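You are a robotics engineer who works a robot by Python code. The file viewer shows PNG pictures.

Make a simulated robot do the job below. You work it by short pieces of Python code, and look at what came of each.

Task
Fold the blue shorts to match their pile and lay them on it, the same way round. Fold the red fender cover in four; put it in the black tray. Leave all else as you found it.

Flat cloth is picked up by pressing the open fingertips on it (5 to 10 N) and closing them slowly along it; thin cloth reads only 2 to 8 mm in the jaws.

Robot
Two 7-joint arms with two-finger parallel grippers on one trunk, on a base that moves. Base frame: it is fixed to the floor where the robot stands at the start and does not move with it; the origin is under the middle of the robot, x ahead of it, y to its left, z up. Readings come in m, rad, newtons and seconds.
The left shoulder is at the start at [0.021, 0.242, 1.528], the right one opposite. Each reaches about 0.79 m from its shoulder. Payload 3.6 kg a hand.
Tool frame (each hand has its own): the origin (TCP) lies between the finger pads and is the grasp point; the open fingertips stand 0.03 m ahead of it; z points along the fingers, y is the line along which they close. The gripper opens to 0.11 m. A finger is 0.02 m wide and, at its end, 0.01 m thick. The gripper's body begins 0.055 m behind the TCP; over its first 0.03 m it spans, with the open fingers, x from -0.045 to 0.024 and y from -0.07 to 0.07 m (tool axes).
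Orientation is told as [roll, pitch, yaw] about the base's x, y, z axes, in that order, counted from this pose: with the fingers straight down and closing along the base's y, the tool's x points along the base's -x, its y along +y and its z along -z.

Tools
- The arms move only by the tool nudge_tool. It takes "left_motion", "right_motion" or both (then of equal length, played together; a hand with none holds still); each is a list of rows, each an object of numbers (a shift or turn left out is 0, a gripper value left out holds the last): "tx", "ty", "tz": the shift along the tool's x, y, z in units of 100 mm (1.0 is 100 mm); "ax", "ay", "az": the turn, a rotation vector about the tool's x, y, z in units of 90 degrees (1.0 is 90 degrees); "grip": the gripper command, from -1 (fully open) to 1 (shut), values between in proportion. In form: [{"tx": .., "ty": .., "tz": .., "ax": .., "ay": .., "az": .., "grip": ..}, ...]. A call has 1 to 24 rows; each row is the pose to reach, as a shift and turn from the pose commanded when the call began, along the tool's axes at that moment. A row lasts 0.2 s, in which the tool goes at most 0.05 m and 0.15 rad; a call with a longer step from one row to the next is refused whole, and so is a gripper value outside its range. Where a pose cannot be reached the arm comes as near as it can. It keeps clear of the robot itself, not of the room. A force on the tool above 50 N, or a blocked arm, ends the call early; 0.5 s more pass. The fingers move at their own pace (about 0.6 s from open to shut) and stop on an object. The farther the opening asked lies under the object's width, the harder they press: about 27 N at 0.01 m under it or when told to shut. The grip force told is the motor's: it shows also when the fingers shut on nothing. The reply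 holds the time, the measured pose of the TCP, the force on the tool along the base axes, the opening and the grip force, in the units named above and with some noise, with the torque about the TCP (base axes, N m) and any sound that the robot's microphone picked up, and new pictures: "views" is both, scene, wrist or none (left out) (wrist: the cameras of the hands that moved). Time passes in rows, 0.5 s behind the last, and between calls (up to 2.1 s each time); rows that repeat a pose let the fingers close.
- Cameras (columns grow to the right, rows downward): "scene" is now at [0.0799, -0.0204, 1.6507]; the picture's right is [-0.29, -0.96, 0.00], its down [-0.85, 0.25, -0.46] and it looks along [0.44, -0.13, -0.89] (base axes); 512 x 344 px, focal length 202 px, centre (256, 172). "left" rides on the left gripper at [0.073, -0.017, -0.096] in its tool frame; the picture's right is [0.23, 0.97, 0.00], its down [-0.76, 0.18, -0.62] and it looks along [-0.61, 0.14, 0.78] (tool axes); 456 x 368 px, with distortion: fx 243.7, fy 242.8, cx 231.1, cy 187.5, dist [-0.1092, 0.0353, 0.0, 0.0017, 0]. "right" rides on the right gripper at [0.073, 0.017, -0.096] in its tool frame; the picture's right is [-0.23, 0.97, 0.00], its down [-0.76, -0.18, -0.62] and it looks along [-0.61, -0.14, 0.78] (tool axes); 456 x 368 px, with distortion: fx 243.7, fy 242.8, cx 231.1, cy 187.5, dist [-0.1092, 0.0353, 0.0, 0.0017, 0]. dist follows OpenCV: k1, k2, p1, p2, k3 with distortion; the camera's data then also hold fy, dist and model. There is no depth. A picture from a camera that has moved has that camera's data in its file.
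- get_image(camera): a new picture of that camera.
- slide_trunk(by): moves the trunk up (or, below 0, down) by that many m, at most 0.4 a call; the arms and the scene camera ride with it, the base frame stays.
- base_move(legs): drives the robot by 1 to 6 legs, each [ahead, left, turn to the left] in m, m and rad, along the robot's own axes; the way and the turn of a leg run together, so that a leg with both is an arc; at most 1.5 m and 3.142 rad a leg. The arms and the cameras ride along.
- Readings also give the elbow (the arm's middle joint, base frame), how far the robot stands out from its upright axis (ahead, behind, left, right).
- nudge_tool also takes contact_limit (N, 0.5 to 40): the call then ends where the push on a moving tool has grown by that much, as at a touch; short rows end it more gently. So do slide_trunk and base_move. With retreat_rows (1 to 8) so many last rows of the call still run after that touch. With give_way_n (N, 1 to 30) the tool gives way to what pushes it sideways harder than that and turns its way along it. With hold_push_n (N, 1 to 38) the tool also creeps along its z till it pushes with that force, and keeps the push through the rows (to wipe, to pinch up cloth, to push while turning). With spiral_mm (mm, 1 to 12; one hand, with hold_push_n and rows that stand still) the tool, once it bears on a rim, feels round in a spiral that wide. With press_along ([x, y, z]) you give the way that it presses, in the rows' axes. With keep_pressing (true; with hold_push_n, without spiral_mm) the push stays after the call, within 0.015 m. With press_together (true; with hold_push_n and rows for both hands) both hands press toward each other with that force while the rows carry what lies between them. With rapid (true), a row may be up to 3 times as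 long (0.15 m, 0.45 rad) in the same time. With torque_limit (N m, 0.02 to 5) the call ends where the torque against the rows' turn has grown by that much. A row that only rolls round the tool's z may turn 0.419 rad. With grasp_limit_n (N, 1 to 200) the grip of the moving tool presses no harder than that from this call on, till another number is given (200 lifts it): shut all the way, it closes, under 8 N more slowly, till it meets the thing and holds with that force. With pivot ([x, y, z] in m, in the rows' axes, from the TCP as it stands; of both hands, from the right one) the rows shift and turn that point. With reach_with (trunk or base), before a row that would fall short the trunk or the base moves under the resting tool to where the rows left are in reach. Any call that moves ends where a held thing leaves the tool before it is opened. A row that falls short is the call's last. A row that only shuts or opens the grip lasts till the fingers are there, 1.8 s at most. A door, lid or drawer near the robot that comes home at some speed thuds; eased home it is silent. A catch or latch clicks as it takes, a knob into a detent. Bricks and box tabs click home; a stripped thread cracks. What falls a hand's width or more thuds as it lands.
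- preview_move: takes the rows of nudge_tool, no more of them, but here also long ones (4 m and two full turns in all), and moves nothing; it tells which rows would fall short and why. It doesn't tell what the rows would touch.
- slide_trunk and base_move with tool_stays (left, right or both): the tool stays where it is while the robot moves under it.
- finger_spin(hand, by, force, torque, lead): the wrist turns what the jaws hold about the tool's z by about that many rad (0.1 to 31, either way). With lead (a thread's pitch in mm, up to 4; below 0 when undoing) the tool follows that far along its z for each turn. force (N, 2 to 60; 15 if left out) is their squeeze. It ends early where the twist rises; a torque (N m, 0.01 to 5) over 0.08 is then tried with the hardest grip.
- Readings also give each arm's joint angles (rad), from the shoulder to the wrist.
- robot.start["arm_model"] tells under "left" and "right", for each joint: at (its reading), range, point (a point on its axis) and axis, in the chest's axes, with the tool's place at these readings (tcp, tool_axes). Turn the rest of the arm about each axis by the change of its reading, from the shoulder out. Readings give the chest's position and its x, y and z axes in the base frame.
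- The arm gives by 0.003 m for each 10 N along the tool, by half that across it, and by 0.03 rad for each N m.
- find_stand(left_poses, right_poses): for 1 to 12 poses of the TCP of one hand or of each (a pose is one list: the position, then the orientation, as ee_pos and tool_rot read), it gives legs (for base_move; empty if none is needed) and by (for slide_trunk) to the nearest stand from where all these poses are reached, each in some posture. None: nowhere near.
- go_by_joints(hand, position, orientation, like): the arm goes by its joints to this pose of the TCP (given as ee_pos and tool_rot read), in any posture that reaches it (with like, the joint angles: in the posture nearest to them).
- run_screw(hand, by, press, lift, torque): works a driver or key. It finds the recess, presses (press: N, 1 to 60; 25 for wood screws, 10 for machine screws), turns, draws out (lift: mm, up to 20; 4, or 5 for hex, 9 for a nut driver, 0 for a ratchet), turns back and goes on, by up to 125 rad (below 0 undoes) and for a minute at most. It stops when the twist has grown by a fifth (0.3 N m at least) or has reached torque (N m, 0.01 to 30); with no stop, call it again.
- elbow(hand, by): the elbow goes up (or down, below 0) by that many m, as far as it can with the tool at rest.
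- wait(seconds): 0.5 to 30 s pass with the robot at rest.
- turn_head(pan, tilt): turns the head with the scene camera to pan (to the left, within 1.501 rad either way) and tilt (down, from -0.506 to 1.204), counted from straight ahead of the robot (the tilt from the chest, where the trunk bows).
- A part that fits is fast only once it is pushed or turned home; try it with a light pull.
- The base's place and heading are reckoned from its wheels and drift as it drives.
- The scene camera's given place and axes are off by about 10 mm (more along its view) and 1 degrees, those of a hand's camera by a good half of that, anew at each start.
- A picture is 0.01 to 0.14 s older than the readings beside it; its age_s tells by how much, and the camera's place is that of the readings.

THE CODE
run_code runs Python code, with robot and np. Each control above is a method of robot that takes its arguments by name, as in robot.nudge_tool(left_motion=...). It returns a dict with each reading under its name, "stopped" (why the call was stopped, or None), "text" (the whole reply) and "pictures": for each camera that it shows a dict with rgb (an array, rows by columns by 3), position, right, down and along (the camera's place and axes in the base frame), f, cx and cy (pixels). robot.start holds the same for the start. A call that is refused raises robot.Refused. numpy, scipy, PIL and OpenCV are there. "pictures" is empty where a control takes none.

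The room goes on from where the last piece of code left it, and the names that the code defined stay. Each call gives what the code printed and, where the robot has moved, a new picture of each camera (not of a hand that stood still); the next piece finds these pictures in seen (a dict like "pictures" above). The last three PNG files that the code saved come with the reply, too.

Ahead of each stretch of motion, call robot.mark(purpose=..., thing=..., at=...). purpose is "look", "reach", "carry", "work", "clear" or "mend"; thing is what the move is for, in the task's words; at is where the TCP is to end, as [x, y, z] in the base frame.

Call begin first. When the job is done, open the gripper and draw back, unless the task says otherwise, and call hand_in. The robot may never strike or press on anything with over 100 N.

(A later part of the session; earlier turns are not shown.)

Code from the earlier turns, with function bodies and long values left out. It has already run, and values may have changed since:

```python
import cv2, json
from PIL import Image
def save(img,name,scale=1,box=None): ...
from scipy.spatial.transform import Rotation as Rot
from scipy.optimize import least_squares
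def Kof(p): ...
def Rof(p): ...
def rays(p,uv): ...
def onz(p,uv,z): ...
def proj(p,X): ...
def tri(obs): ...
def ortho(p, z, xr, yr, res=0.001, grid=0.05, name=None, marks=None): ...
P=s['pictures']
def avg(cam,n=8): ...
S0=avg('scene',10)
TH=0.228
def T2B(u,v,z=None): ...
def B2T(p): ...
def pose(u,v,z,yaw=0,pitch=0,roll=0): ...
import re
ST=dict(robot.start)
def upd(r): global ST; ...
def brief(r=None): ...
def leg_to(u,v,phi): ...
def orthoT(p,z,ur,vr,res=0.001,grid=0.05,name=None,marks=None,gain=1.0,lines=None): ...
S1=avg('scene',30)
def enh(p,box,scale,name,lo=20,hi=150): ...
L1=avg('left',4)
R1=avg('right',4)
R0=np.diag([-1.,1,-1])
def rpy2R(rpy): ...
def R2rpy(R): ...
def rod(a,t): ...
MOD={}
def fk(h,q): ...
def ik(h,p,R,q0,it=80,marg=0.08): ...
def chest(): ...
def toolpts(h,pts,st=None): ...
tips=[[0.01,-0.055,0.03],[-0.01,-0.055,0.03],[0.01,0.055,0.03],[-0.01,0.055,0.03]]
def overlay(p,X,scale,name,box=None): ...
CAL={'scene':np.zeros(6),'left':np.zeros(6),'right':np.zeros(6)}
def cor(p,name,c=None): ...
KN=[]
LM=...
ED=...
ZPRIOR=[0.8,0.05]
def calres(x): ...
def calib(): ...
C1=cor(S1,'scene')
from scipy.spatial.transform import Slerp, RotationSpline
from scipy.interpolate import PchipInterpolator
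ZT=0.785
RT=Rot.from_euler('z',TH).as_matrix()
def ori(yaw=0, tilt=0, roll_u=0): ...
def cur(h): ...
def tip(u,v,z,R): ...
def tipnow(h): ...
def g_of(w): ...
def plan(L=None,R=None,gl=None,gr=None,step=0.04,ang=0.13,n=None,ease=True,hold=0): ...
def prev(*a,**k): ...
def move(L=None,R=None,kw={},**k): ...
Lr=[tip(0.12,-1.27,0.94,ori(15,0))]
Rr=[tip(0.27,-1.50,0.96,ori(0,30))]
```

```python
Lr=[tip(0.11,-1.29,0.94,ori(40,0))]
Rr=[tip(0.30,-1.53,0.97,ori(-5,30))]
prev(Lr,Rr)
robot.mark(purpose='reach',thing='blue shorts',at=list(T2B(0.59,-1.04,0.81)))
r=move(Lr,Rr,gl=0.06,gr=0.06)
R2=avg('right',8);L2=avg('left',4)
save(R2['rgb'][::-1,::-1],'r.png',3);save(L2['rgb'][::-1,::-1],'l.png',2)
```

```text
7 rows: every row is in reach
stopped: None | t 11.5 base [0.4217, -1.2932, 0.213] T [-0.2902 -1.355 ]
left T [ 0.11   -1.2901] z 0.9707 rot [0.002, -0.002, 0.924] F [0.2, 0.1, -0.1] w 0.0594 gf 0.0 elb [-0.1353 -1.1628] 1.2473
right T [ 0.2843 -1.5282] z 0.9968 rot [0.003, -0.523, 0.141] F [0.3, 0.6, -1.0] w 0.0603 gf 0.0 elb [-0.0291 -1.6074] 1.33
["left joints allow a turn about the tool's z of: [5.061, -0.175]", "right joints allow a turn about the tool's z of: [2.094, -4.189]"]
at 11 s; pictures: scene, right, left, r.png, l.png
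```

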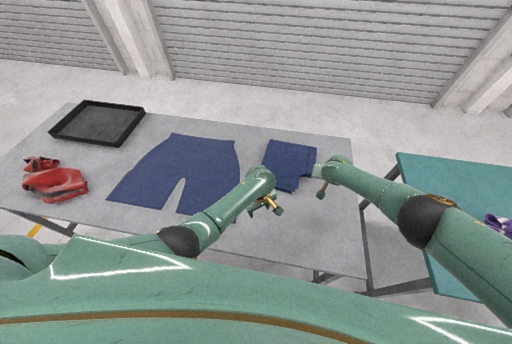

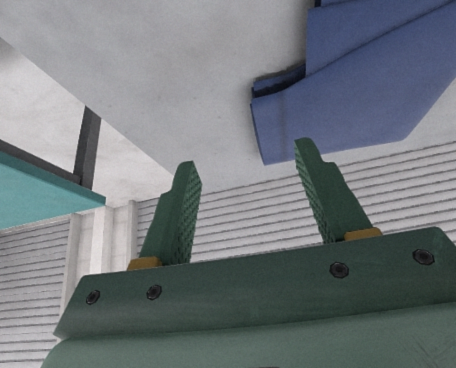

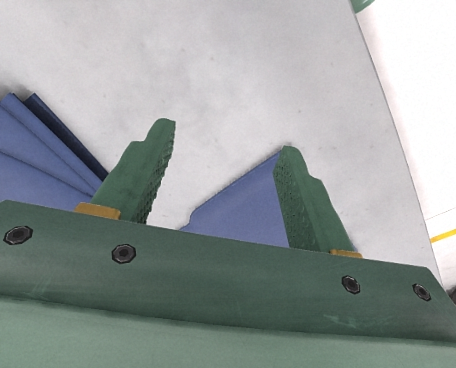

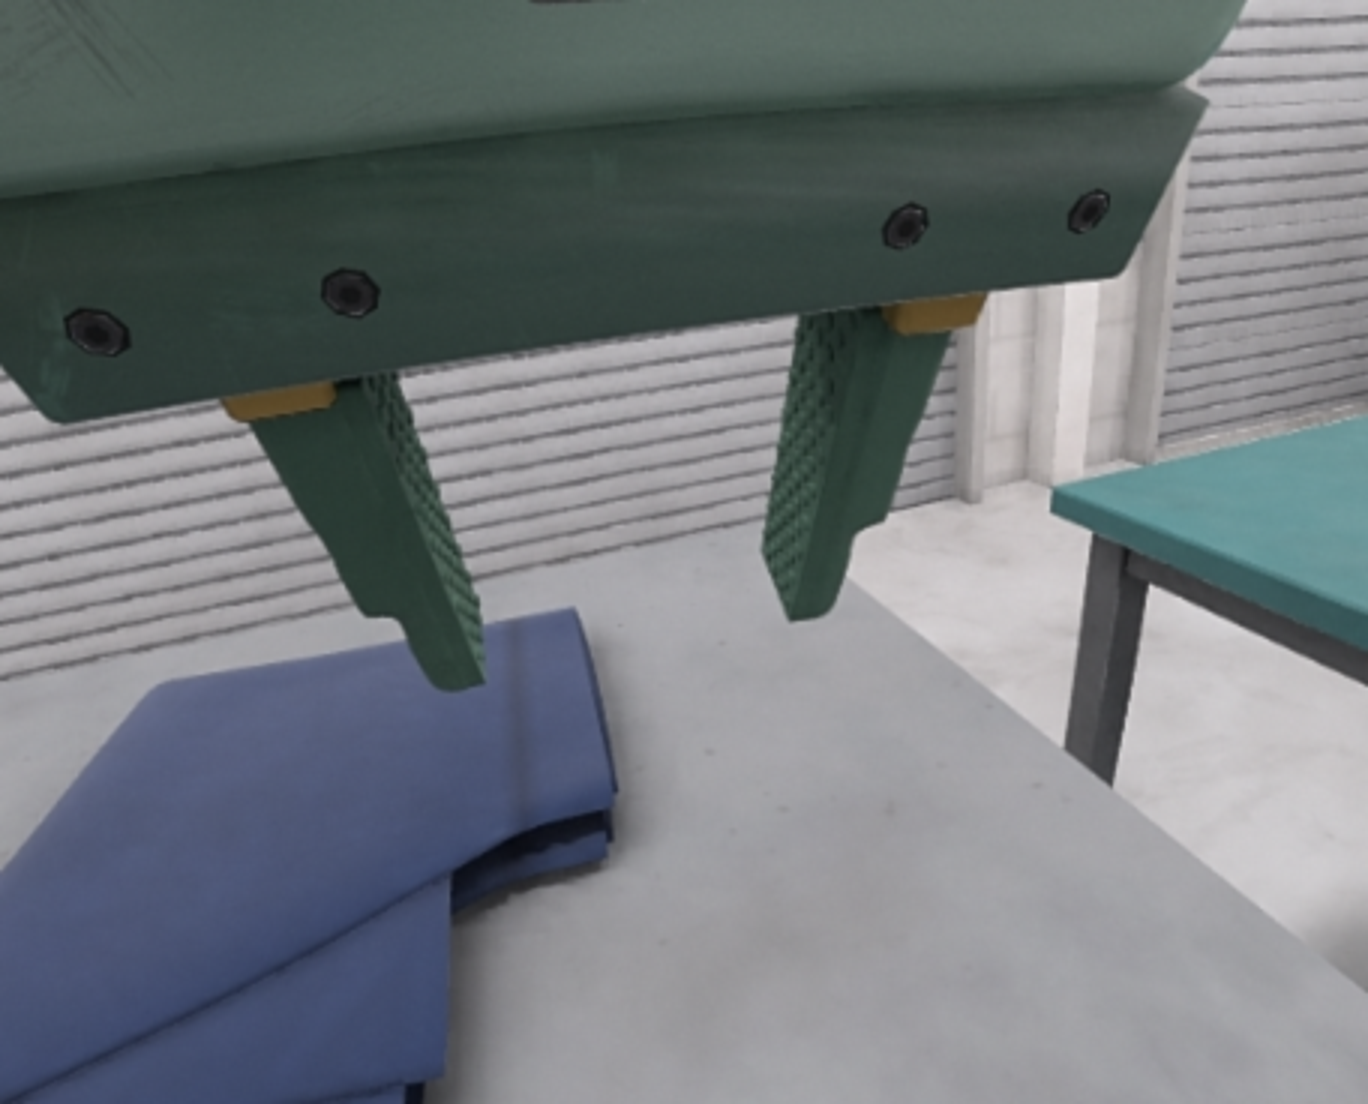

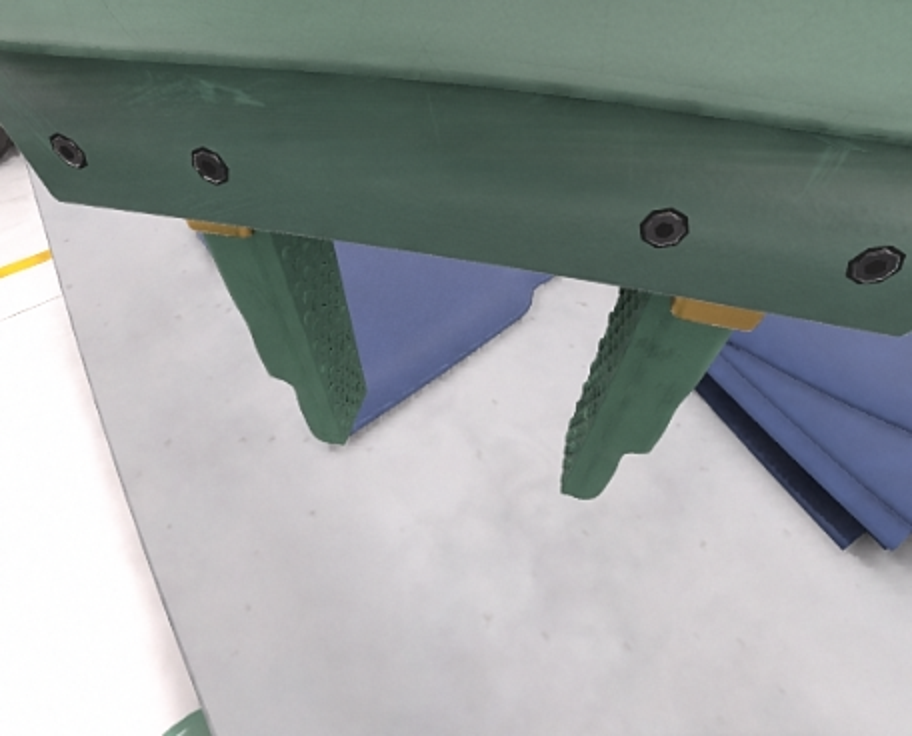

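```python
print(ST['left_joint angles'],ST['right_joint angles'])
r=upd(robot.slide_trunk(by=-0.4,tool_stays='both')); brief(r); print(r['text'])
```

```text
[0.354, -0.108, -0.482, 1.009, 0.56, -1.641, 1.676] [0.883, 0.113, -1.496, 0.532, 0.864, -0.688, 1.122]
stopped: None | t 12.5 base [0.4217, -1.2932, 0.213] T [-0.2902 -1.355 ]
left T [ 0.1101 -1.2897] z 0.9706 rot [0.002, -0.002, 0.924] F [-0.3, 0.2, -0.5] w 0.0594 gf 0.1 elb [-0.1467 -1.1634] 1.2069
right T [ 0.2851 -1.5288] z 0.9964 rot [0.003, -0.523, 0.141] F [0.0, 0.7, -1.0] w 0.0603 gf 0.1 elb [-0.0247 -1.6504] 1.3071
clock: 12.5
left_ee_pos: [0.7969, -1.1391, 0.9706]
left_tool_rot: [0.002, -0.002, 0.924]
left_ft_force: [-0.3, 0.2, -0.5]
left_moment: [-0.03, -0.03, 0.01]
left_gripper_width: 0.0594
left_gripper_force: 0.1
left_joint angles: [0.312, -0.113, -0.436, 1.187, 0.604, -1.831, 1.735]
left_elbow: [0.5181, -1.0741, 1.2069]
left hand out of reach, approached as far as the arm can: row 1
right_ee_pos: [1.0214, -1.3324, 0.9964]
right_tool_rot: [0.003, -0.523, 0.141]
right_ft_force: [0.0, 0.7, -1.0]
right_moment: [-0.07, -0.05, -0.04]
right_gripper_width: 0.0603
right_gripper_force: 0.1
right_joint angles: [0.927, 0.251, -1.506, 0.827, 0.855, -0.866, 1.286]
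right_elbow: [0.7471, -1.5209, 1.3071]
trunk travel left (down, up): [-0.606, 0.157]
robot x, y, heading: [0.4217, -1.2932, 0.213]
stands out: [0.6, 0.28, 0.3, 0.36]
chest position: [0.425, -1.2929, 1.4928]
chest axes: [[0.9772, 0.2122, -0.0068], [-0.2122, 0.9772, 0.0001], [0.0067, 0.0014, 1.0]]
head pan, tilt: [0.202, 0.949]
at 12 s; pictures: scene
```

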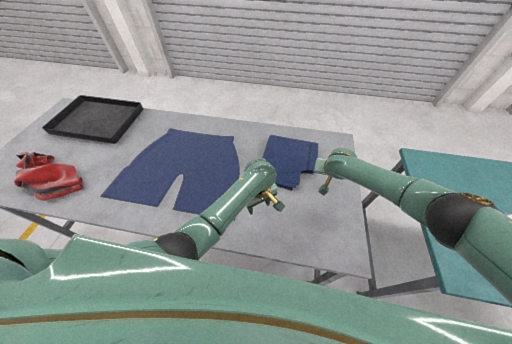

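```python
r=upd(robot.elbow(hand='left',by=0.11)); brief(r); print(ST['left_joint angles'])
if ST['left_elbow'][2]>1.26:
    r=upd(robot.slide_trunk(by=-0.365,tool_stays='both')); print(r['text'])
```

```text
stopped: None | t 14.6 base [0.4217, -1.2932, 0.214] T [-0.2902 -1.355 ]
left T [ 0.1099 -1.2898] z 0.9699 rot [-0.003, -0.002, 0.927] F [-0.4, 0.1, -0.6] w 0.0594 gf 0.0 elb [-0.0114 -1.0745] 1.3121
right T [ 0.285  -1.5285] z 0.9961 rot [0.003, -0.523, 0.141] F [0.4, 0.5, -1.1] w 0.0603 gf 0.1 elb [-0.0243 -1.6495] 1.307
[0.974, 0.229, -1.787, 1.189, 1.438, -1.246, 2.211]
clock: 20.7
left_ee_pos: [0.797, -1.139, 0.9704]
left_tool_rot: [0.0, -0.002, 0.925]
left_ft_force: [-0.1, -0.1, 0.1]
left_moment: [0.01, -0.03, 0.0]
left_gripper_width: 0.0594
left_gripper_force: 0.1
left_joint angles: [1.944, 0.48, -1.621, 2.094, 2.292, -1.84, 2.899]
left_elbow: [0.7161, -0.8612, 1.1718]
right_ee_pos: [1.0219, -1.3325, 0.9966]
right_tool_rot: [0.007, -0.524, 0.141]
right_ft_force: [0.2, 0.5, -1.0]
right_moment: [-0.05, -0.03, -0.03]
right_gripper_width: 0.0603
right_gripper_force: 0.2
right_joint angles: [1.628, 0.66, -1.265, 1.89, 1.686, -1.997, 1.862]
right_elbow: [0.856, -1.62, 1.0949]
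trunk travel left (down, up): [-0.241, 0.522]
robot x, y, heading: [0.4217, -1.2932, 0.213]
stands out: [0.6, 0.28, 0.42, 0.48]
chest position: [0.4949, -1.2778, 1.1288]
chest axes: [[0.9564, 0.2076, -0.2053], [-0.2121, 0.9772, 0.0001], [0.2006, 0.0435, 0.9787]]
head pan, tilt: [0.202, 0.949]
at 21 s; pictures: scene
```

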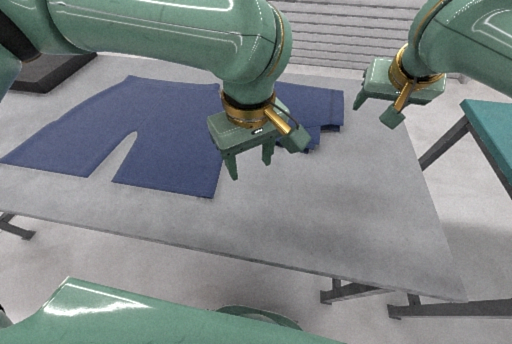

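```python
def chest_rel():
    x,y,hd=ST['robot x, y, heading']; Rz=Rot.from_euler('z',hd).as_matrix(); c,C=chest()
    return Rz.T@(c-[x,y,0]),Rz.T@C
CREL=chest_rel(); print(CREL)
def chest_at(u,v,phi,crel=None):
    crel=crel or CREL
    Rz=Rot.from_euler('z',TH+np.radians(phi)).as_matrix(); return T2B(u,v,0)+Rz@crel[0],Rz@crel[1]
def spheres(h,q):
    p,R,pts,_=fk(h,q); S=[]
    for t in np.linspace(0.35,1,5): S.append(np.r_[pts[1]+(pts[3]-pts[1])*t,0.055])
    for t in np.linspace(0.2,1,5): S.append(np.r_[pts[3]+(pts[5]-pts[3])*t,0.046])
    for a,rr in(([0,0,-0.13],0.045),([-0.01,0.04,-0.075],0.036),([-0.01,-0.04,-0.075],0.036),([0.078,-0.017 if h=='left' else 0.017,-0.1],0.022),([0,0,-0.01],0.025)): S.append(np.r_[p+R@a,rr])
    return np.array(S)
def chest_clear(S):
    d=np.maximum(np.abs(S[:,:3]-[0.0,0,-0.12])-[0.07,0.10,0.22],0)
    return (np.linalg.norm(d,axis=1)-0.045-S[:,3])[1:].min()
QN={'left':[[1.2,0.5,-1.2,1.3,1.5,-1.6,1.8],[0.6,0.4,-0.8,1.7,1.2,-2.0,1.5],[1.6,0.3,-1.6,1.0,1.6,-1.5,1.6],[1.2,0.9,-1.3,1.9,1.8,-1.8,2.0],[1.2,0.0,-1.0,1.2,1.2,-1.8,2.0]]}
QN['right']=QN['left']
def solve(h,ps,base,seeds=None,crel=None):
    c,C=chest_at(*base,crel=crel); p=C.T@(ps[0]-c); R=C.T@ps[1]; out=[]
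    for q0 in (seeds or QN[h]):
        q,e=ik(h,p,R,q0,it=50)
        if e<2e-3:
            S=spheres(h,q); W=S.copy(); W[:,:3]=c+S[:,:3]@C.T
            m=MOD[h]['rng']; jm=np.minimum(q-m[:,0],m[:,1]-q).min()
            out.append(dict(q=q,W=W,cc=chest_clear(S),jm=jm,tz=(W[:10,2]-W[:10,3]).min()-ZT,elb=W[4,:3]))
    out.sort(key=lambda o:-min(o['cc']/0.03,o['jm']/0.3,o['tz']/0.06))
    return out
def pair(Lp,Rp,base,verbose=True,crel=None):
    a=solve('left',Lp,base,crel=crel);b=solve('right',Rp,base,crel=crel)
    if not a or not b:
        if verbose: print(base,'no IK',len(a),len(b))
        return None
    best=None
    for x in a:
        for y in b:
            d=(np.linalg.norm(x['W'][:,None,:3]-y['W'][None,:,:3],axis=2)-x['W'][:,None,3]-y['W'][None,:,3]).min()
            sc=min(d/0.03,*[min(o['cc']/0.03,o['jm']/0.3,o['tz']/0.06) for o in(x,y)])
            if best is None or sc>best[0]: best=(sc,d,x,y)
    sc,d,x,y=best
    if verbose: print(base,'score %.2f arms %.3f'%(sc,d),'| L cc %.3f jm %.2f tz %.2f'%(x['cc'],x['jm'],x['tz']),np.round(x['q'],1),'| R cc %.3f jm %.2f tz %.2f'%(y['cc'],y['jm'],y['tz']),np.round(y['q'],1))
    return best
for phi in (25,35,45):
  for vb in (-1.2,-1.27,-1.34):
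    for lyaw,ltilt in((0,0),(90,0)):
        print(lyaw,end=' ');pair(tip(0.14,-1.165,ZT,ori(lyaw,ltilt)),tip(0.59,-1.03,ZT,ori(30,30)),(-0.16,vb,phi))
```

```text
(array([ 0.0748, -0.0004,  1.1288]), array([[ 0.9787, -0.0007,  0.2053],
       [ 0.0007,  1.    ,  0.0001],
       [-0.2053,  0.0001,  0.9787]]))
0 (-0.16, -1.2, 25) score 1.02 arms 0.096 | L cc 0.038 jm 0.31 tz 0.13 [ 1.3 -0.1 -1.6  1.9  1.8 -2.1  2.2] | R cc 0.102 jm 0.68 tz 0.14 [ 1.5  0.3 -1.6  0.8  1.4 -1.1  0.9]
90 (-0.16, -1.2, 25) no IK 0 5
0 (-0.16, -1.27, 25) no IK 5 0
90 (-0.16, -1.27, 25) no IK 0 0
0 (-0.16, -1.34, 25) no IK 5 0
90 (-0.16, -1.34, 25) no IK 0 0
0 (-0.16, -1.2, 35) score 0.47 arms 0.091 | L cc 0.022 jm 0.14 tz 0.13 [ 1.2 -0.3 -1.6  1.7  1.8 -2.1  2.1] | R cc 0.137 jm 1.01 tz 0.14 [ 1.3  0.6 -1.2  1.2  1.2 -1.3  1. ]
90 (-0.16, -1.2, 35) no IK 0 5
0 (-0.16, -1.27, 35) score 1.16 arms 0.116 | L cc 0.056 jm 0.35 tz 0.14 [ 1.3 -0.1 -1.6  1.9  1.8 -2.1  2. ] | R cc 0.110 jm 0.76 tz 0.14 [ 1.3  0.4 -1.1  0.9  1.1 -1.2  1. ]
90 (-0.16, -1.27, 35) no IK 0 5
0 (-0.16, -1.34, 35) no IK 5 0
90 (-0.16, -1.34, 35) no IK 4 0
0 (-0.16, -1.2, 45) no IK 0 5
90 (-0.16, -1.2, 45) no IK 0 5
0 (-0.16, -1.27, 45) score 0.58 arms 0.116 | L cc 0.031 jm 0.17 tz 0.13 [ 1.2 -0.2 -1.6  1.7  1.8 -2.1  1.8] | R cc 0.147 jm 1.11 tz 0.14 [ 1.3  0.7 -1.1  1.2  1.2 -1.3  1.1]
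90 (-0.16, -1.27, 45) no IK 0 5
0 (-0.16, -1.34, 45) score 1.19 arms 0.133 | L cc 0.057 jm 0.36 tz 0.14 [ 1.3 -0.  -1.5  1.8  1.8 -2.1  1.7] | R cc 0.117 jm 0.82 tz 0.14 [ 1.3  0.4 -1.   0.9  1.  -1.3  1. ]
90 (-0.16, -1.34, 45) score 0.27 arms 0.124 | L cc 0.016 jm 0.08 tz 0.17 [ 2.1 -0.3 -2.2  1.8  2.  -1.   2.9] | R cc 0.117 jm 0.82 tz 0.14 [ 1.3  0.4 -1.   0.9  1.  -1.3  1. ]
at 21 s; pictures: none, as the robot has not moved
```

```python
def snap(cam,n=6):
    return cor(avg(cam,n),cam)
S3=snap('scene',8)
save(S3['rgb'],'a.png',3)
print('leg',B2T(onz(S3,[(325,296),(395,311),(30,234)],0.0)))
print('base front',B2T(onz(S3,[(218,312),(255,306),(298,325)],0.25)))
print('edge',B2T(onz(S3,[(100,231),(300,270),(466,300)],ZT)))
print('hem',B2T(onz(S3,[(214,198),(111,181),(87,177)],ZT+0.003)),'wl',B2T(onz(S3,[(129,75)],ZT+0.003)))
def chk(tag,l,r_,b): print(tag,end=' '); return pair(tip(*l[:3],ori(*l[3:])),tip(*r_[:3],ori(*r_[3:])),b)
chk('pinch',(0.135,-1.15,ZT,0,0,0),(0.588,-1.025,ZT,25,30,0),(-0.16,-1.24,30))
chk('pinch',(0.135,-1.15,ZT,-20,0,0),(0.588,-1.025,ZT,20,25,0),(-0.16,-1.22,30))
chk('p1',(0.135,-0.95,ZT+0.2,0,0,-10),(0.588,-0.95,ZT+0.10,25,35,0),(-0.16,-1.22,30))
chk('ride',(0.135,-0.79,ZT+0.2,0,0,-10),(0.588,-0.79,ZT+0.10,25,35,0),(-0.16,-1.06,30))
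for vb in(-0.85,-0.8):
    chk('stay',(0.135,-0.79,ZT+0.2,0,0,-10),(0.588,-0.79,ZT+0.10,25,35,0),(-0.16,vb,30))
    chk('end',(0.135,-0.57,ZT+0.02,0,0,-40),(0.588,-0.69,ZT+0.02,25,35,-45),(-0.16,vb,30))
```

```text
leg [[ 0.0279 -1.689 ]
 [ 0.0243 -2.0442]
 [ 0.0402  0.1423]]
base front [[-0.1362 -1.1825]
 [-0.0887 -1.3298]
 [-0.1209 -1.5115]]
edge [[-0.0197 -0.9372]
 [-0.021  -1.42  ]
 [-0.0175 -1.7531]]
hem [[ 0.1142 -1.1844]
 [ 0.1149 -0.8822]
 [ 0.1152 -0.8066]] wl [ 0.634  -0.6364]
pinch (-0.16, -1.24, 30) score 1.32 arms 0.120 | L cc 0.053 jm 0.40 tz 0.13 [ 1.3 -0.  -1.6  1.9  1.8 -2.1  2.1] | R cc 0.102 jm 0.68 tz 0.14 [ 1.5  0.3 -1.6  0.8  1.4 -1.1  1.1]
pinch (-0.16, -1.22, 30) score 1.11 arms 0.104 | L cc 0.054 jm 0.33 tz 0.13 [ 1.3 -0.1 -1.6  1.9  1.8 -2.2  1.8] | R cc 0.101 jm 0.67 tz 0.15 [ 1.5  0.3 -1.6  0.8  1.5 -1.2  1.1]
p1 (-0.16, -1.22, 30) score 1.34 arms 0.218 | L cc 0.114 jm 0.40 tz 0.30 [ 1.9  0.6 -1.5  2.1  2.5 -1.9  1.6] | R cc 0.090 jm 0.58 tz 0.23 [ 1.7  0.2 -1.5  0.8  1.4 -1.2  1.2]
ride (-0.16, -1.06, 30) score 1.34 arms 0.218 | L cc 0.114 jm 0.40 tz 0.30 [ 1.9  0.6 -1.5  2.1  2.5 -1.9  1.6] | R cc 0.090 jm 0.58 tz 0.23 [ 1.7  0.2 -1.5  0.8  1.4 -1.2  1.2]
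stay (-0.16, -0.85, 30) score 0.28 arms 0.139 | L cc 0.009 jm 0.34 tz 0.27 [ 1.7 -0.1 -1.3  2.   2.4 -2.1  2.2] | R cc 0.161 jm 0.95 tz 0.20 [ 1.3  0.8 -1.1  1.6  1.3 -1.5  1.2]
end (-0.16, -0.85, 30) no IK 5 0
stay (-0.16, -0.8, 30) score -0.53 arms 0.104 | L cc -0.016 jm 0.10 tz 0.21 [ 1.5 -0.3 -1.2  1.9  2.5 -2.5  2.6] | R cc 0.171 jm 0.87 tz 0.20 [ 1.3  1.  -1.   1.6  1.3 -1.4  1.1]
end (-0.16, -0.8, 30) score 1.87 arms 0.239 | L cc 0.141 jm 0.56 tz 0.11 [ 1.   0.7 -1.1  2.   2.1 -1.6  1. ] | R cc 0.088 jm 0.57 tz 0.14 [ 1.5  0.2 -1.5  0.7  1.2 -1.8  1.1]
at 21 s; pictures: a.png
```

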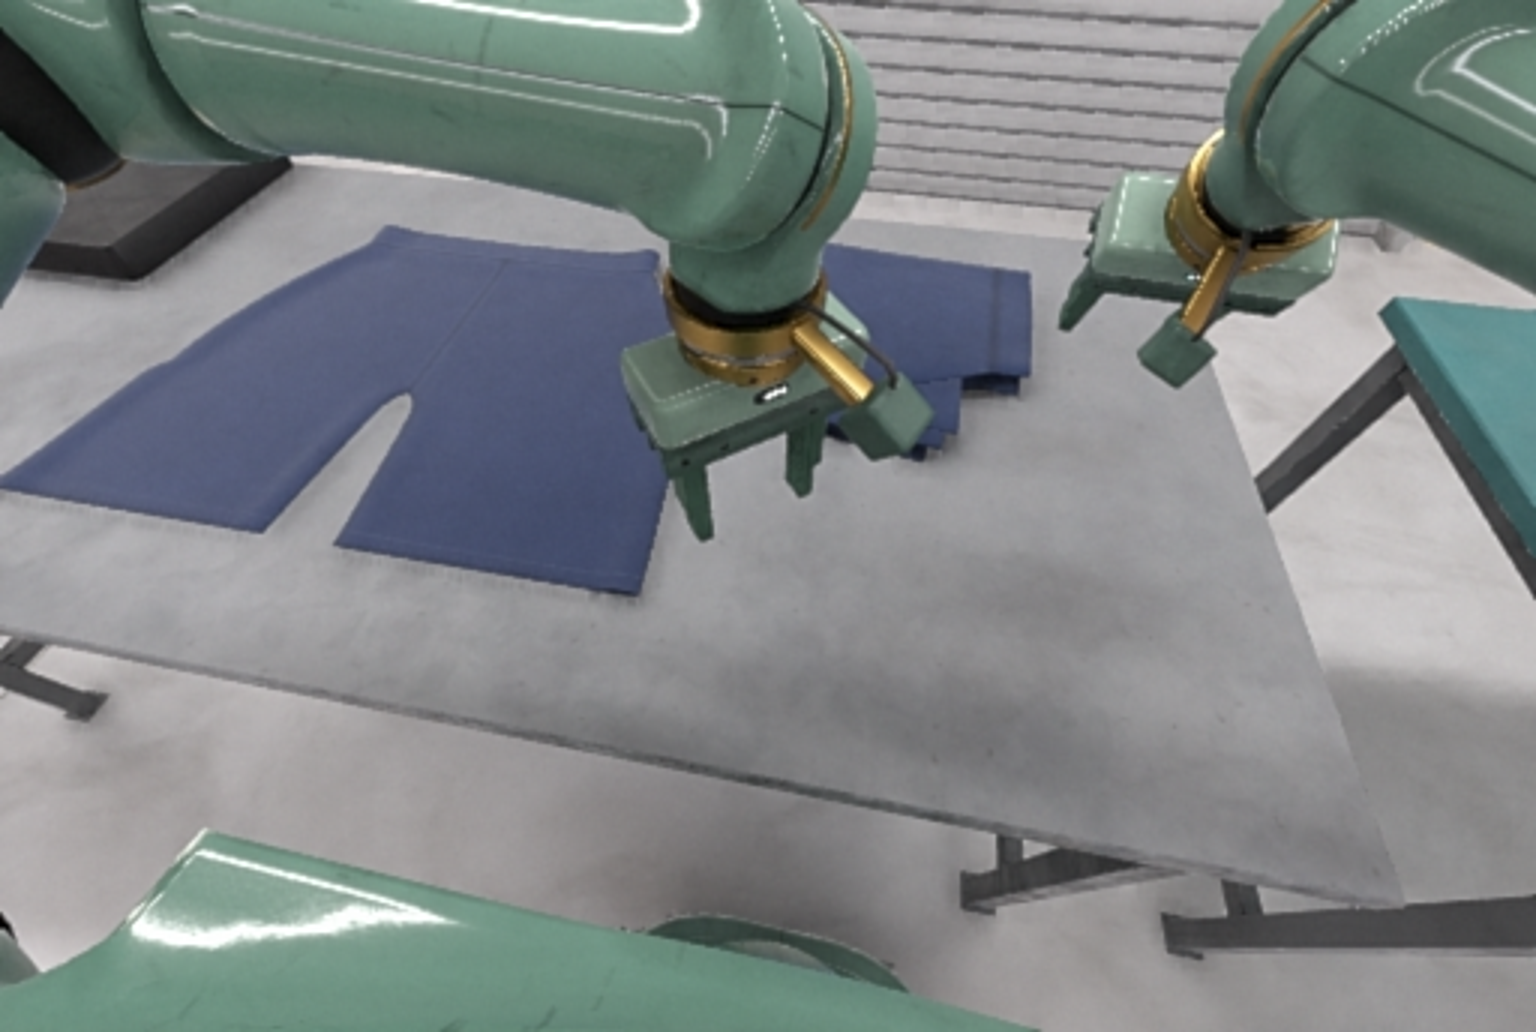

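```python
robot.mark(purpose='reach',thing='blue shorts',at=list(T2B(0.588,-1.025,0.81)))
lg=leg_to(-0.165,-1.235,np.radians(30)); print(lg)
r=upd(robot.base_move(legs=[lg])); brief(r)
S4=snap('scene',8);L4=snap('left',4);R4=snap('right',4)
orthoT(S4,ZT+0.008,(-0.1,0.8),(-1.65,-0.45),res=0.001,name='a.png');
orthoT(R4,ZT+0.008,(0.35,0.75),(-1.3,-0.75),res=0.0006,name='r.png');
orthoT(L4,ZT+0.008,(-0.1,0.4),(-1.3,-0.6),res=0.0007,name='l.png');
```

```text
[0.1531974637563995, 0.08573027214987644, 0.5385987755982988]
stopped: None | t 23.6 base [0.517, -1.1493, 0.75] T [-0.1648 -1.2364]
left T [ 0.1477 -0.9742] z 0.9705 rot [0.0, -0.002, 1.461] F [-0.3, -0.2, -0.4] w 0.0594 gf 0.0 elb [-0.0131 -0.7335] 1.1709
right T [ 0.4207 -1.0901] z 0.9956 rot [0.004, -0.522, 0.679] F [-0.1, 0.5, -1.0] w 0.0603 gf 0.1 elb [ 0.3506 -1.4132] 1.0939
at 24 s; pictures: scene, right, left, a.png, r.png, l.png
```

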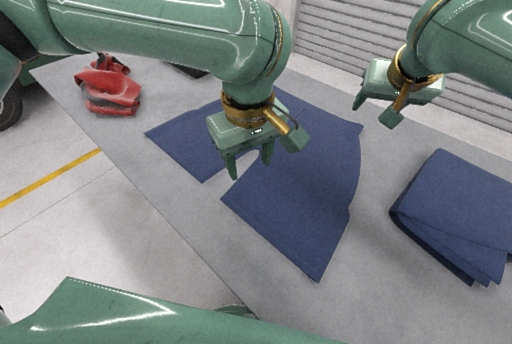

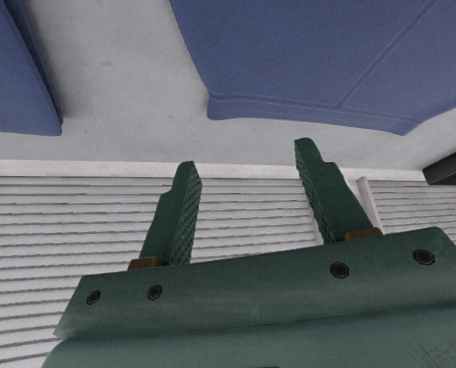

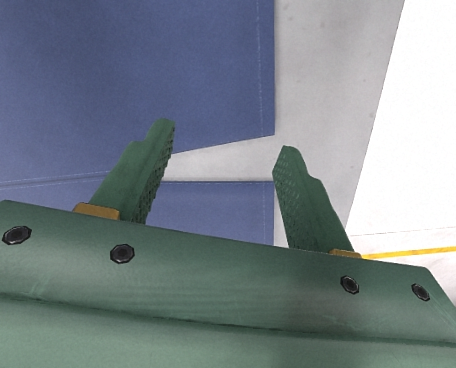

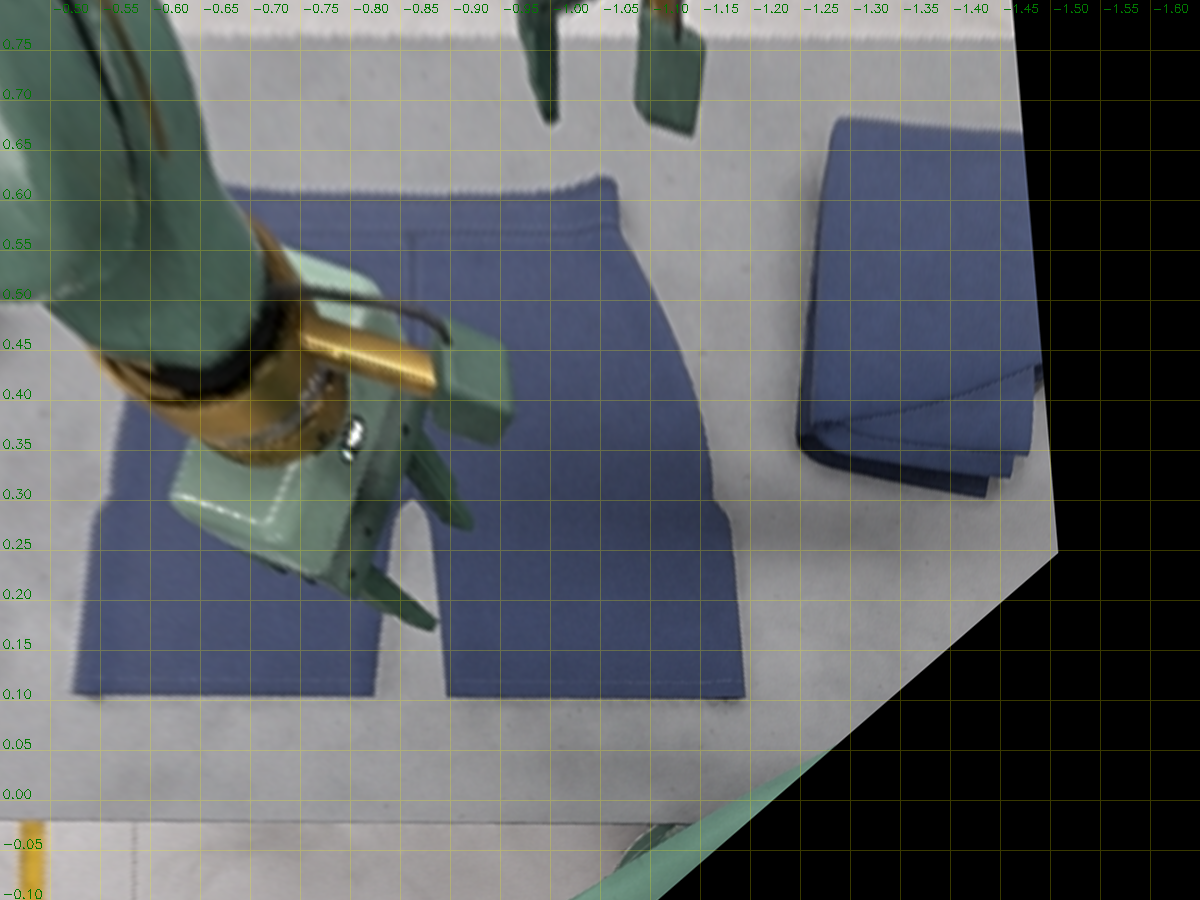

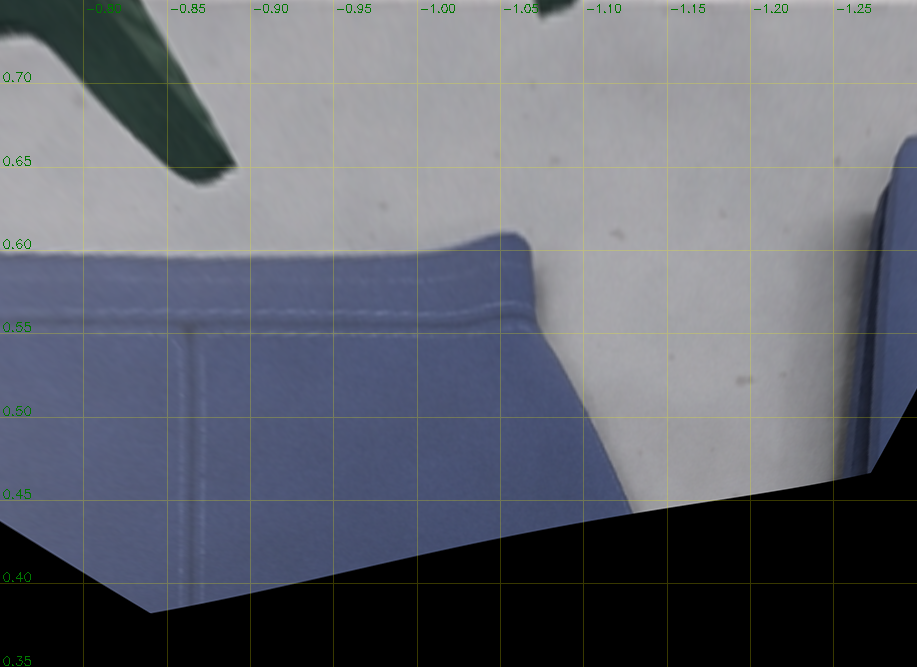

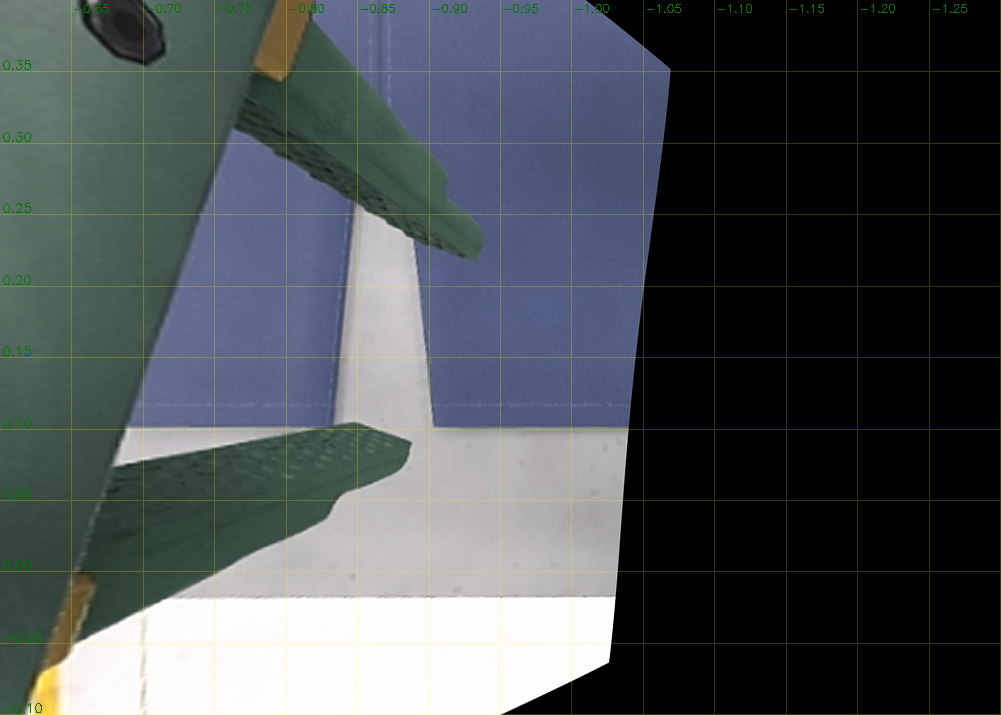

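```python
Lp=tip(0.126,-1.152,ZT+0.028,ori(0,0)); Rp=tip(0.580,-1.022,ZT+0.032,ori(20,25))
Lw=[tip(0.132,-1.12,ZT+0.08,ori(15,0)),Lp]; Rw=[tip(0.555,-1.035,ZT+0.085,ori(21,27)),Rp]
prev(Lw,Rw)
r=move(Lw,Rw,gl=0.05,gr=0.05)
print(ST['left_joint angles'],ST['right_joint angles'],ST['chest position'])
L5=snap('left',3);R5=snap('right',3)
def pinchmarks(h,w=None):
    w=w or ST[h+'_gripper_width']
    return [B2T(toolpts(h,[[0.01,s_*w/2,0.03],[0.01,s_*(w/2+0.01),0.03],[-0.01,s_*(w/2+0.01),0.03],[-0.01,s_*w/2,0.03]])) for s_ in(-1,1)]
orthoT(R5,ZT+0.008,(0.48,0.68),(-1.15,-0.9),res=0.0004,name='r.png',lines=pinchmarks('right'));
orthoT(L5,ZT+0.008,(0.03,0.23),(-1.27,-1.02),res=0.0004,name='l.png',lines=pinchmarks('left'));
```

```text
11 rows: left hand would fall short: row 8, 9, 10, 11 (row 8: the arm would meet the robot's body; short by 0.014 m and 0.087 rad; the last pose is in reach with the trunk moved by 0.05 m; with reach_with the robot looks for a place from which the rows are in reach)
stopped: None | t 26.4 base [0.517, -1.1493, 0.75] T [-0.1648 -1.2364]
left T [ 0.1341 -1.1072] z 0.9065 rot [-0.003, -0.004, 0.585] F [-0.2, 0.1, 0.1] w 0.0504 gf 0.1 elb [ 0.0681 -0.8252] 1.0971
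right T [ 0.54   -1.0407] z 0.8996 rot [0.0, -0.468, 0.597] F [0.2, 1.1, -1.1] w 0.0504 gf 0.2 elb [ 0.3362 -1.333 ] 1.0518
["left hand out of reach, approached as far as the arm can: row 8 (row 8: the arm would meet the robot's body; short by 0.014 m and 0.087 rad)", "left joints allow a turn about the tool's z of: [5.934, -1.745]", "right joints allow a turn about the tool's z of: [1.571, -4.363]"]
[1.684, 0.089, -1.599, 2.058, 2.091, -1.922, 2.426] [1.494, 0.386, -1.232, 1.148, 1.367, -1.625, 1.363] [0.5731, -1.097, 1.1297]
at 26 s; pictures: scene, right, left, r.png, l.png
```

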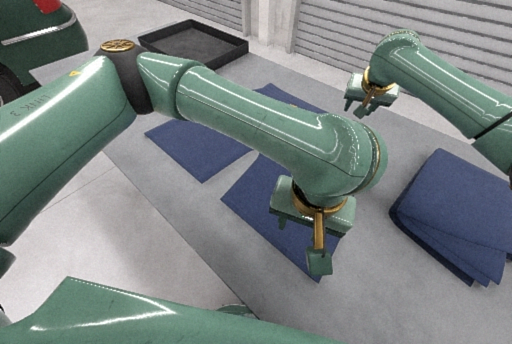

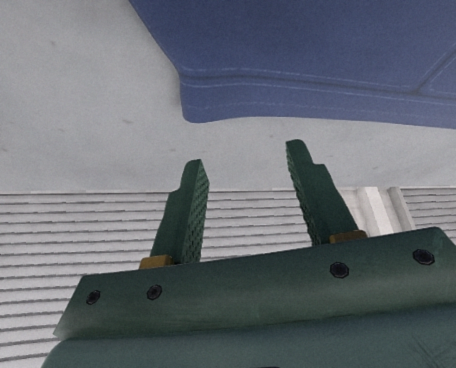

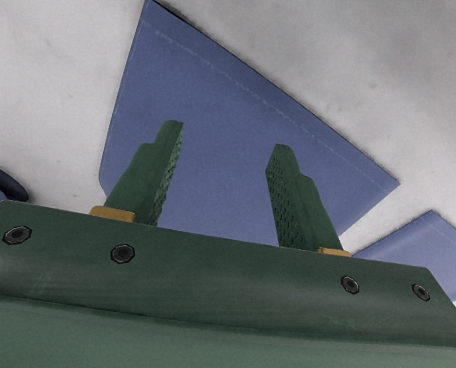

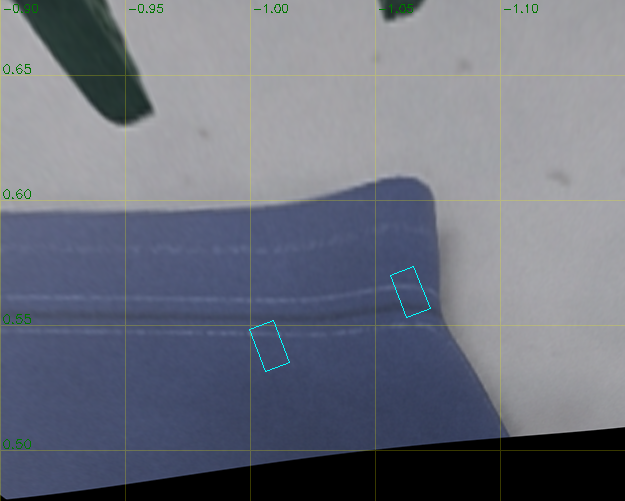

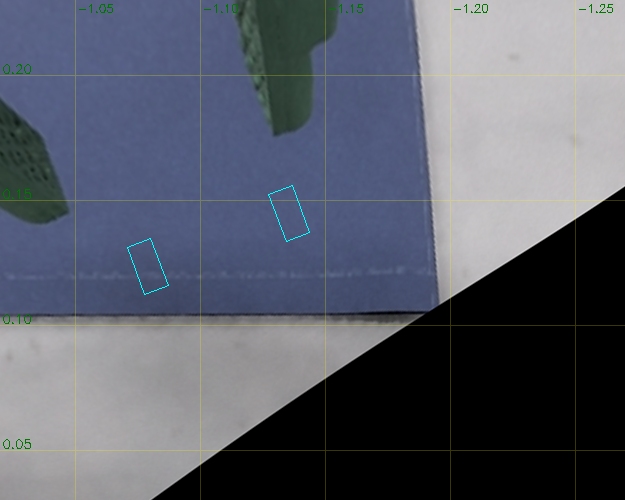

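```python
def pv(L=None,R=None,**k):
    t=robot.preview_move(**plan(L,R,**k))['text']; return t
for yaw,tilt,dv,du in [(0,0,0,0),(-30,0,0,0),(30,0,0,0),(0,-15,0,0),(0,-25,0,0),(30,-20,0,0),(45,-20,0,0),(0,0,0.04,0),(0,0,0.06,0),(0,-15,0.03,0),(0,0,0.04,0.02)]:
    print(yaw,tilt,dv,du,pv([tip(0.126+du,-1.152+dv,ZT+0.028,ori(yaw,tilt)),tip(0.126+du,-1.152+dv,ZT,ori(yaw,tilt))])[:200])
for dv in (0,0.03,0.05):
  for yaw,tilt in((20,25),(25,32)):
    print('R',dv,yaw,tilt,pv(None,[tip(0.58,-1.022+dv,ZT-0.005,ori(yaw,tilt))])[:200])
```

```text
0 0 0 0 left hand would fall short: row 1, 2, 3, 4, 5 (row 1: the arm would meet the robot's body; short by 0.015 m and 0.07 rad; the last pose is in reach with the trunk moved by 0.05 m; with reach_with the 
-30 0 0 0 left hand would fall short: row 1, 2, 3, 4, 5, 6, 7, 8, 9 (row 1: the arm would meet the robot's body; short by 0.006 m and 0.052 rad; another posture of the arm reaches the last pose; with reach_with
30 0 0 0 left hand would fall short: row 1, 2, 3, 4 (row 1: the arm would meet the robot's body; short by 0.023 m and 0.035 rad; another posture of the arm reaches the last pose; with reach_with the robot look
0 -15 0 0 every row is in reach
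0 -25 0 0 every row is in reach
30 -20 0 0 every row is in reach
45 -20 0 0 every row is in reach
0 0 0.04 0 left hand would fall short: row 1, 2, 3, 4, 5 (row 1: the arm would meet the robot's body; short by 0.006 m and 0.052 rad; another posture of the arm reaches the last pose; with reach_with the robot l
0 0 0.06 0 every row is in reach
0 -15 0.03 0 every row is in reach
0 0 0.04 0.02 every row is in reach
R 0 20 25 every row is in reach
R 0 25 32 every row is in reach
R 0.03 20 25 every row is in reach
R 0.03 25 32 every row is in reach
R 0.05 20 25 right hand would fall short: row 4, 5 (row 4: the arm is stretched; short by 0.007 m and 0.0 rad; the last pose is in reach with the trunk moved by -0.15 m; with reach_with the robot looks for a place
R 0.05 25 32 every row is in reach
at 26 s; pictures: scene
```

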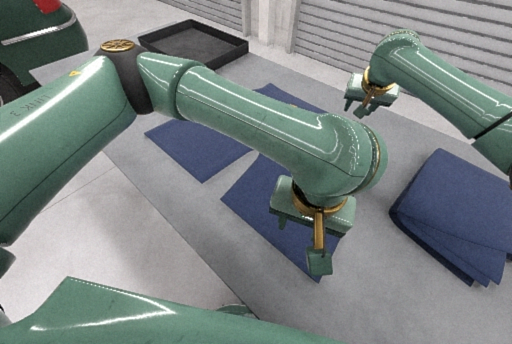

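```python
def go(L=None,R=None,kw={},**k):
    t=pv(L,R,**k)
    if 'every row is in reach' not in t:
        print('NOT MOVED:',t); return None
    return move(L,R,kw=kw,**k)
RL=ori(0,-18);RR=ori(20,25)
r=go([tip(0.122,-1.145,ZT+0.05,ori(4,-16)),tip(0.118,-1.152,ZT+0.026,RL)],[tip(0.573,-1.027,ZT+0.055,RR),tip(0.581,-1.025,ZT+0.028,RR)])
L5=snap('left',3);R5=snap('right',3)
orthoT(R5,ZT+0.008,(0.48,0.68),(-1.15,-0.9),res=0.0004,name='r.png',lines=pinchmarks('right'));
orthoT(L5,ZT+0.008,(0.03,0.23),(-1.27,-1.02),res=0.0004,name='l.png',lines=pinchmarks('left'));
```

```text
stopped: None | t 28.2 base [0.517, -1.1493, 0.75] T [-0.1648 -1.2364]
left T [ 0.1266 -1.1518] z 0.8396 rot [-0.002, 0.321, 0.225] F [-0.8, 0.1, -1.0] w 0.0504 gf 0.0 elb [ 0.0806 -0.8823] 1.0319
right T [ 0.5696 -1.0292] z 0.8404 rot [-0.002, -0.438, 0.579] F [0.1, 0.7, -0.9] w 0.0504 gf 0.1 elb [ 0.3186 -1.2855] 1.038
["left joints allow a turn about the tool's z of: [5.411, -1.745]", "right joints allow a turn about the tool's z of: [1.92, -4.014]"]
at 28 s; pictures: scene, right, left, r.png, l.png
```

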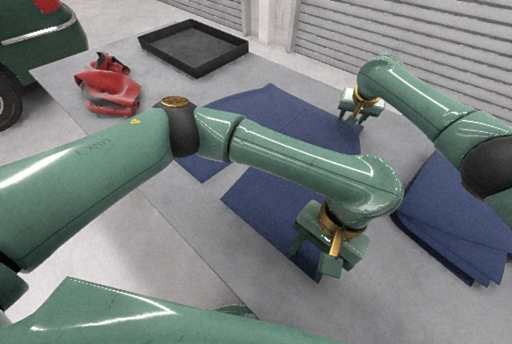

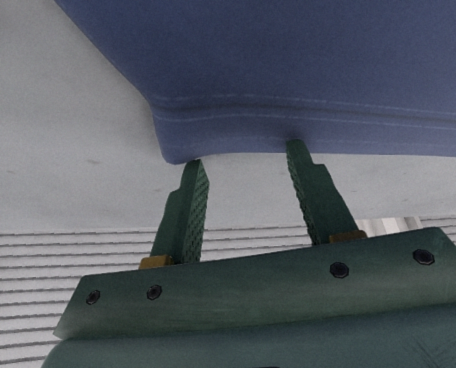

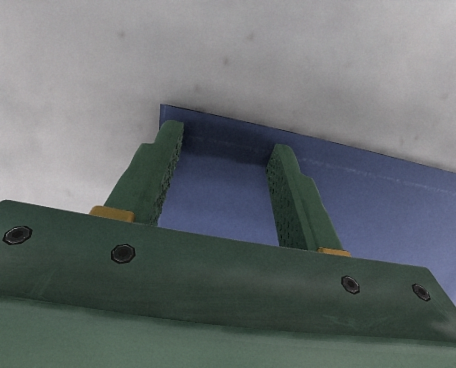

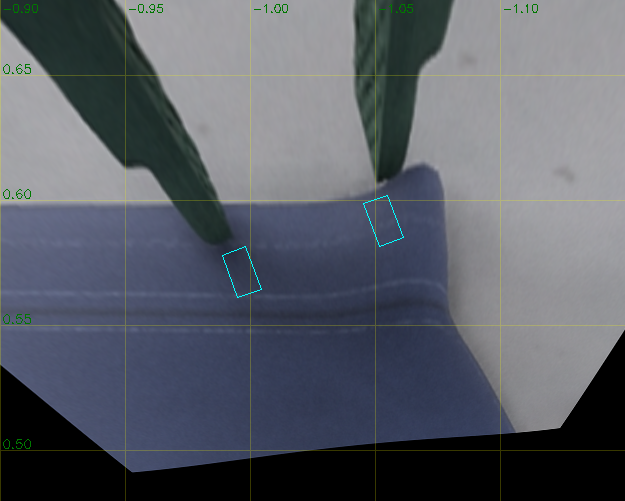

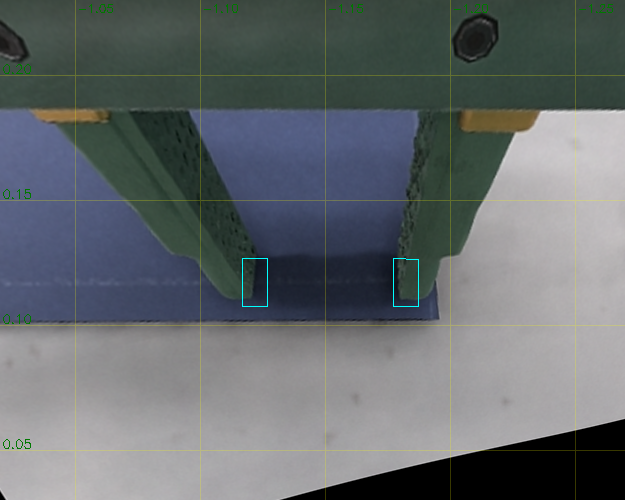

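```python
r=go([tip(0.119,-1.153,ZT-0.003,RL)],[tip(0.577,-1.031,ZT-0.001,RR)],kw=dict(contact_limit=3),n=4,ease=False)
print(tipnow('left'),tipnow('right'))
def still(n,hands=('left','right'),**kw):
    r=upd(robot.nudge_tool(**{h+'_motion':[{'tx':0.0} for _ in range(n)] for h in hands},**kw)); brief(r); return r
r=still(4,hold_push_n=7); print(r['text']); print(tipnow('left'),tipnow('right'))
```

```text
stopped: stopped in row 2 (left hand): the force on the tool changed by as much as was asked; the commanded pose now lies on the row's line, as far along as the tool got | t 29.3 base [0.517, -1.1493, 0.75] T [-0.1648 -1.2364]
left T [ 0.1273 -1.1521] z 0.8344 rot [-0.002, 0.319, 0.227] F [-0.2, 0.1, 0.3] w 0.0504 gf 0.0 elb [ 0.0803 -0.8834] 1.029
right T [ 0.5682 -1.0302] z 0.8353 rot [0.0, -0.438, 0.579] F [0.0, 0.6, 0.0] w 0.0504 gf 0.5 elb [ 0.3181 -1.2877] 1.034
["left joints allow a turn about the tool's z of: [5.411, -1.745]", "right joints allow a turn about the tool's z of: [1.92, -4.014]", "stopped in row 2 (left hand): the force on the tool changed by as much as was asked; the commanded pose now lies on the row's line, as far along as the tool got"]
[ 0.1179 -1.1521  0.8059] [ 0.5801 -1.0258  0.8081]
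stopped: None | t 30.3 base [0.517, -1.1493, 0.75] T [-0.1648 -1.2364]
left T [ 0.1265 -1.1524] z 0.8339 rot [-0.004, 0.316, 0.227] F [1.8, 1.0, 7.6] w 0.0504 gf 0.6 elb [ 0.0794 -0.8832] 1.0279
right T [ 0.57   -1.0292] z 0.8343 rot [0.005, -0.44, 0.578] F [-1.7, -1.1, 6.4] w 0.0501 gf 0.1 elb [ 0.3167 -1.2843] 1.0348
clock: 30.3
left_ee_pos: [0.7818, -1.0016, 0.8339]
left_tool_rot: [-0.004, 0.316, 0.227]
left_ft_force: [1.8, 1.0, 7.6]
left_mean force: [1.25, 0.92, 6.3]
left_moment: [0.01, -0.11, 0.0]
left_gripper_width: 0.0504
left_gripper_force: 0.6
left_joint angles: [1.466, -0.091, -1.662, 1.705, 2.227, -2.007, 1.963]
left_elbow: [0.6751, -0.75, 1.0279]
right_ee_pos: [1.186, -0.7814, 0.8343]
right_tool_rot: [0.005, -0.44, 0.578]
right_ft_force: [-1.7, -1.1, 6.4]
right_mean force: [-0.66, -0.57, 4.11]
right_moment: [0.1, 0.11, 0.05]
right_gripper_width: 0.0501
right_gripper_force: 0.1
right_joint angles: [1.45, 0.216, -1.223, 0.735, 1.269, -1.375, 1.101]
right_elbow: [0.9969, -1.0871, 1.0348]
left joints allow a turn about the tool's z of: [5.411, -1.745]
right joints allow a turn about the tool's z of: [1.92, -4.014]
trunk travel left (down, up): [-0.242, 0.521]
robot x, y, heading: [0.517, -1.1493, 0.75]
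stands out: [0.76, 0.32, 0.3, 0.36]
chest position: [0.5727, -1.0973, 1.1289]
chest axes: [[0.716, 0.6677, -0.2038], [-0.682, 0.7314, -0.0001], [0.149, 0.139, 0.979]]
head pan, tilt: [0.202, 0.949]
[ 0.1172 -1.1525  0.8054] [ 0.582  -1.0247  0.8072]
at 30 s; pictures: scene, right, left
```

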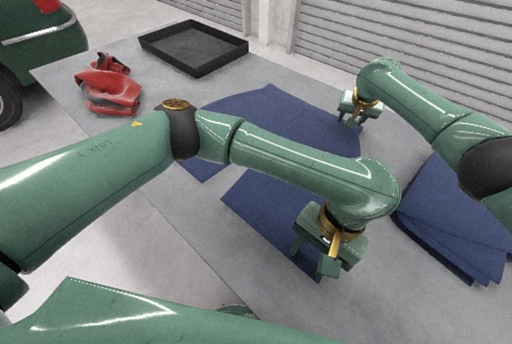

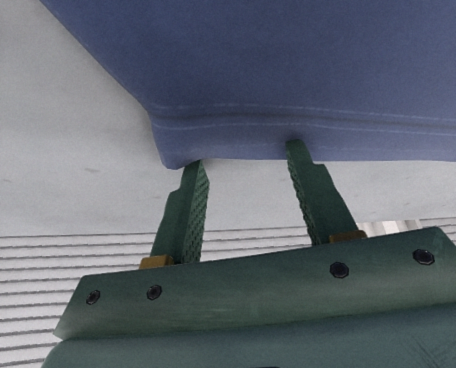

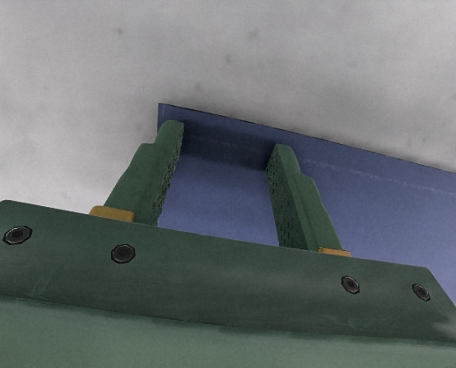

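```python
L6=snap('left',4);R6=snap('right',6)
enh(R6,(130,80,370,230),5,'r.png',10,170)
enh(L6,(130,80,370,230),5,'l.png',10,200)
orthoT(R6,0.803,(0.48,0.68),(-1.15,-0.9),res=0.0004,name='a.png',lines=pinchmarks('right'));
```

```text
at 30 s; pictures: r.png, l.png, a.png
```

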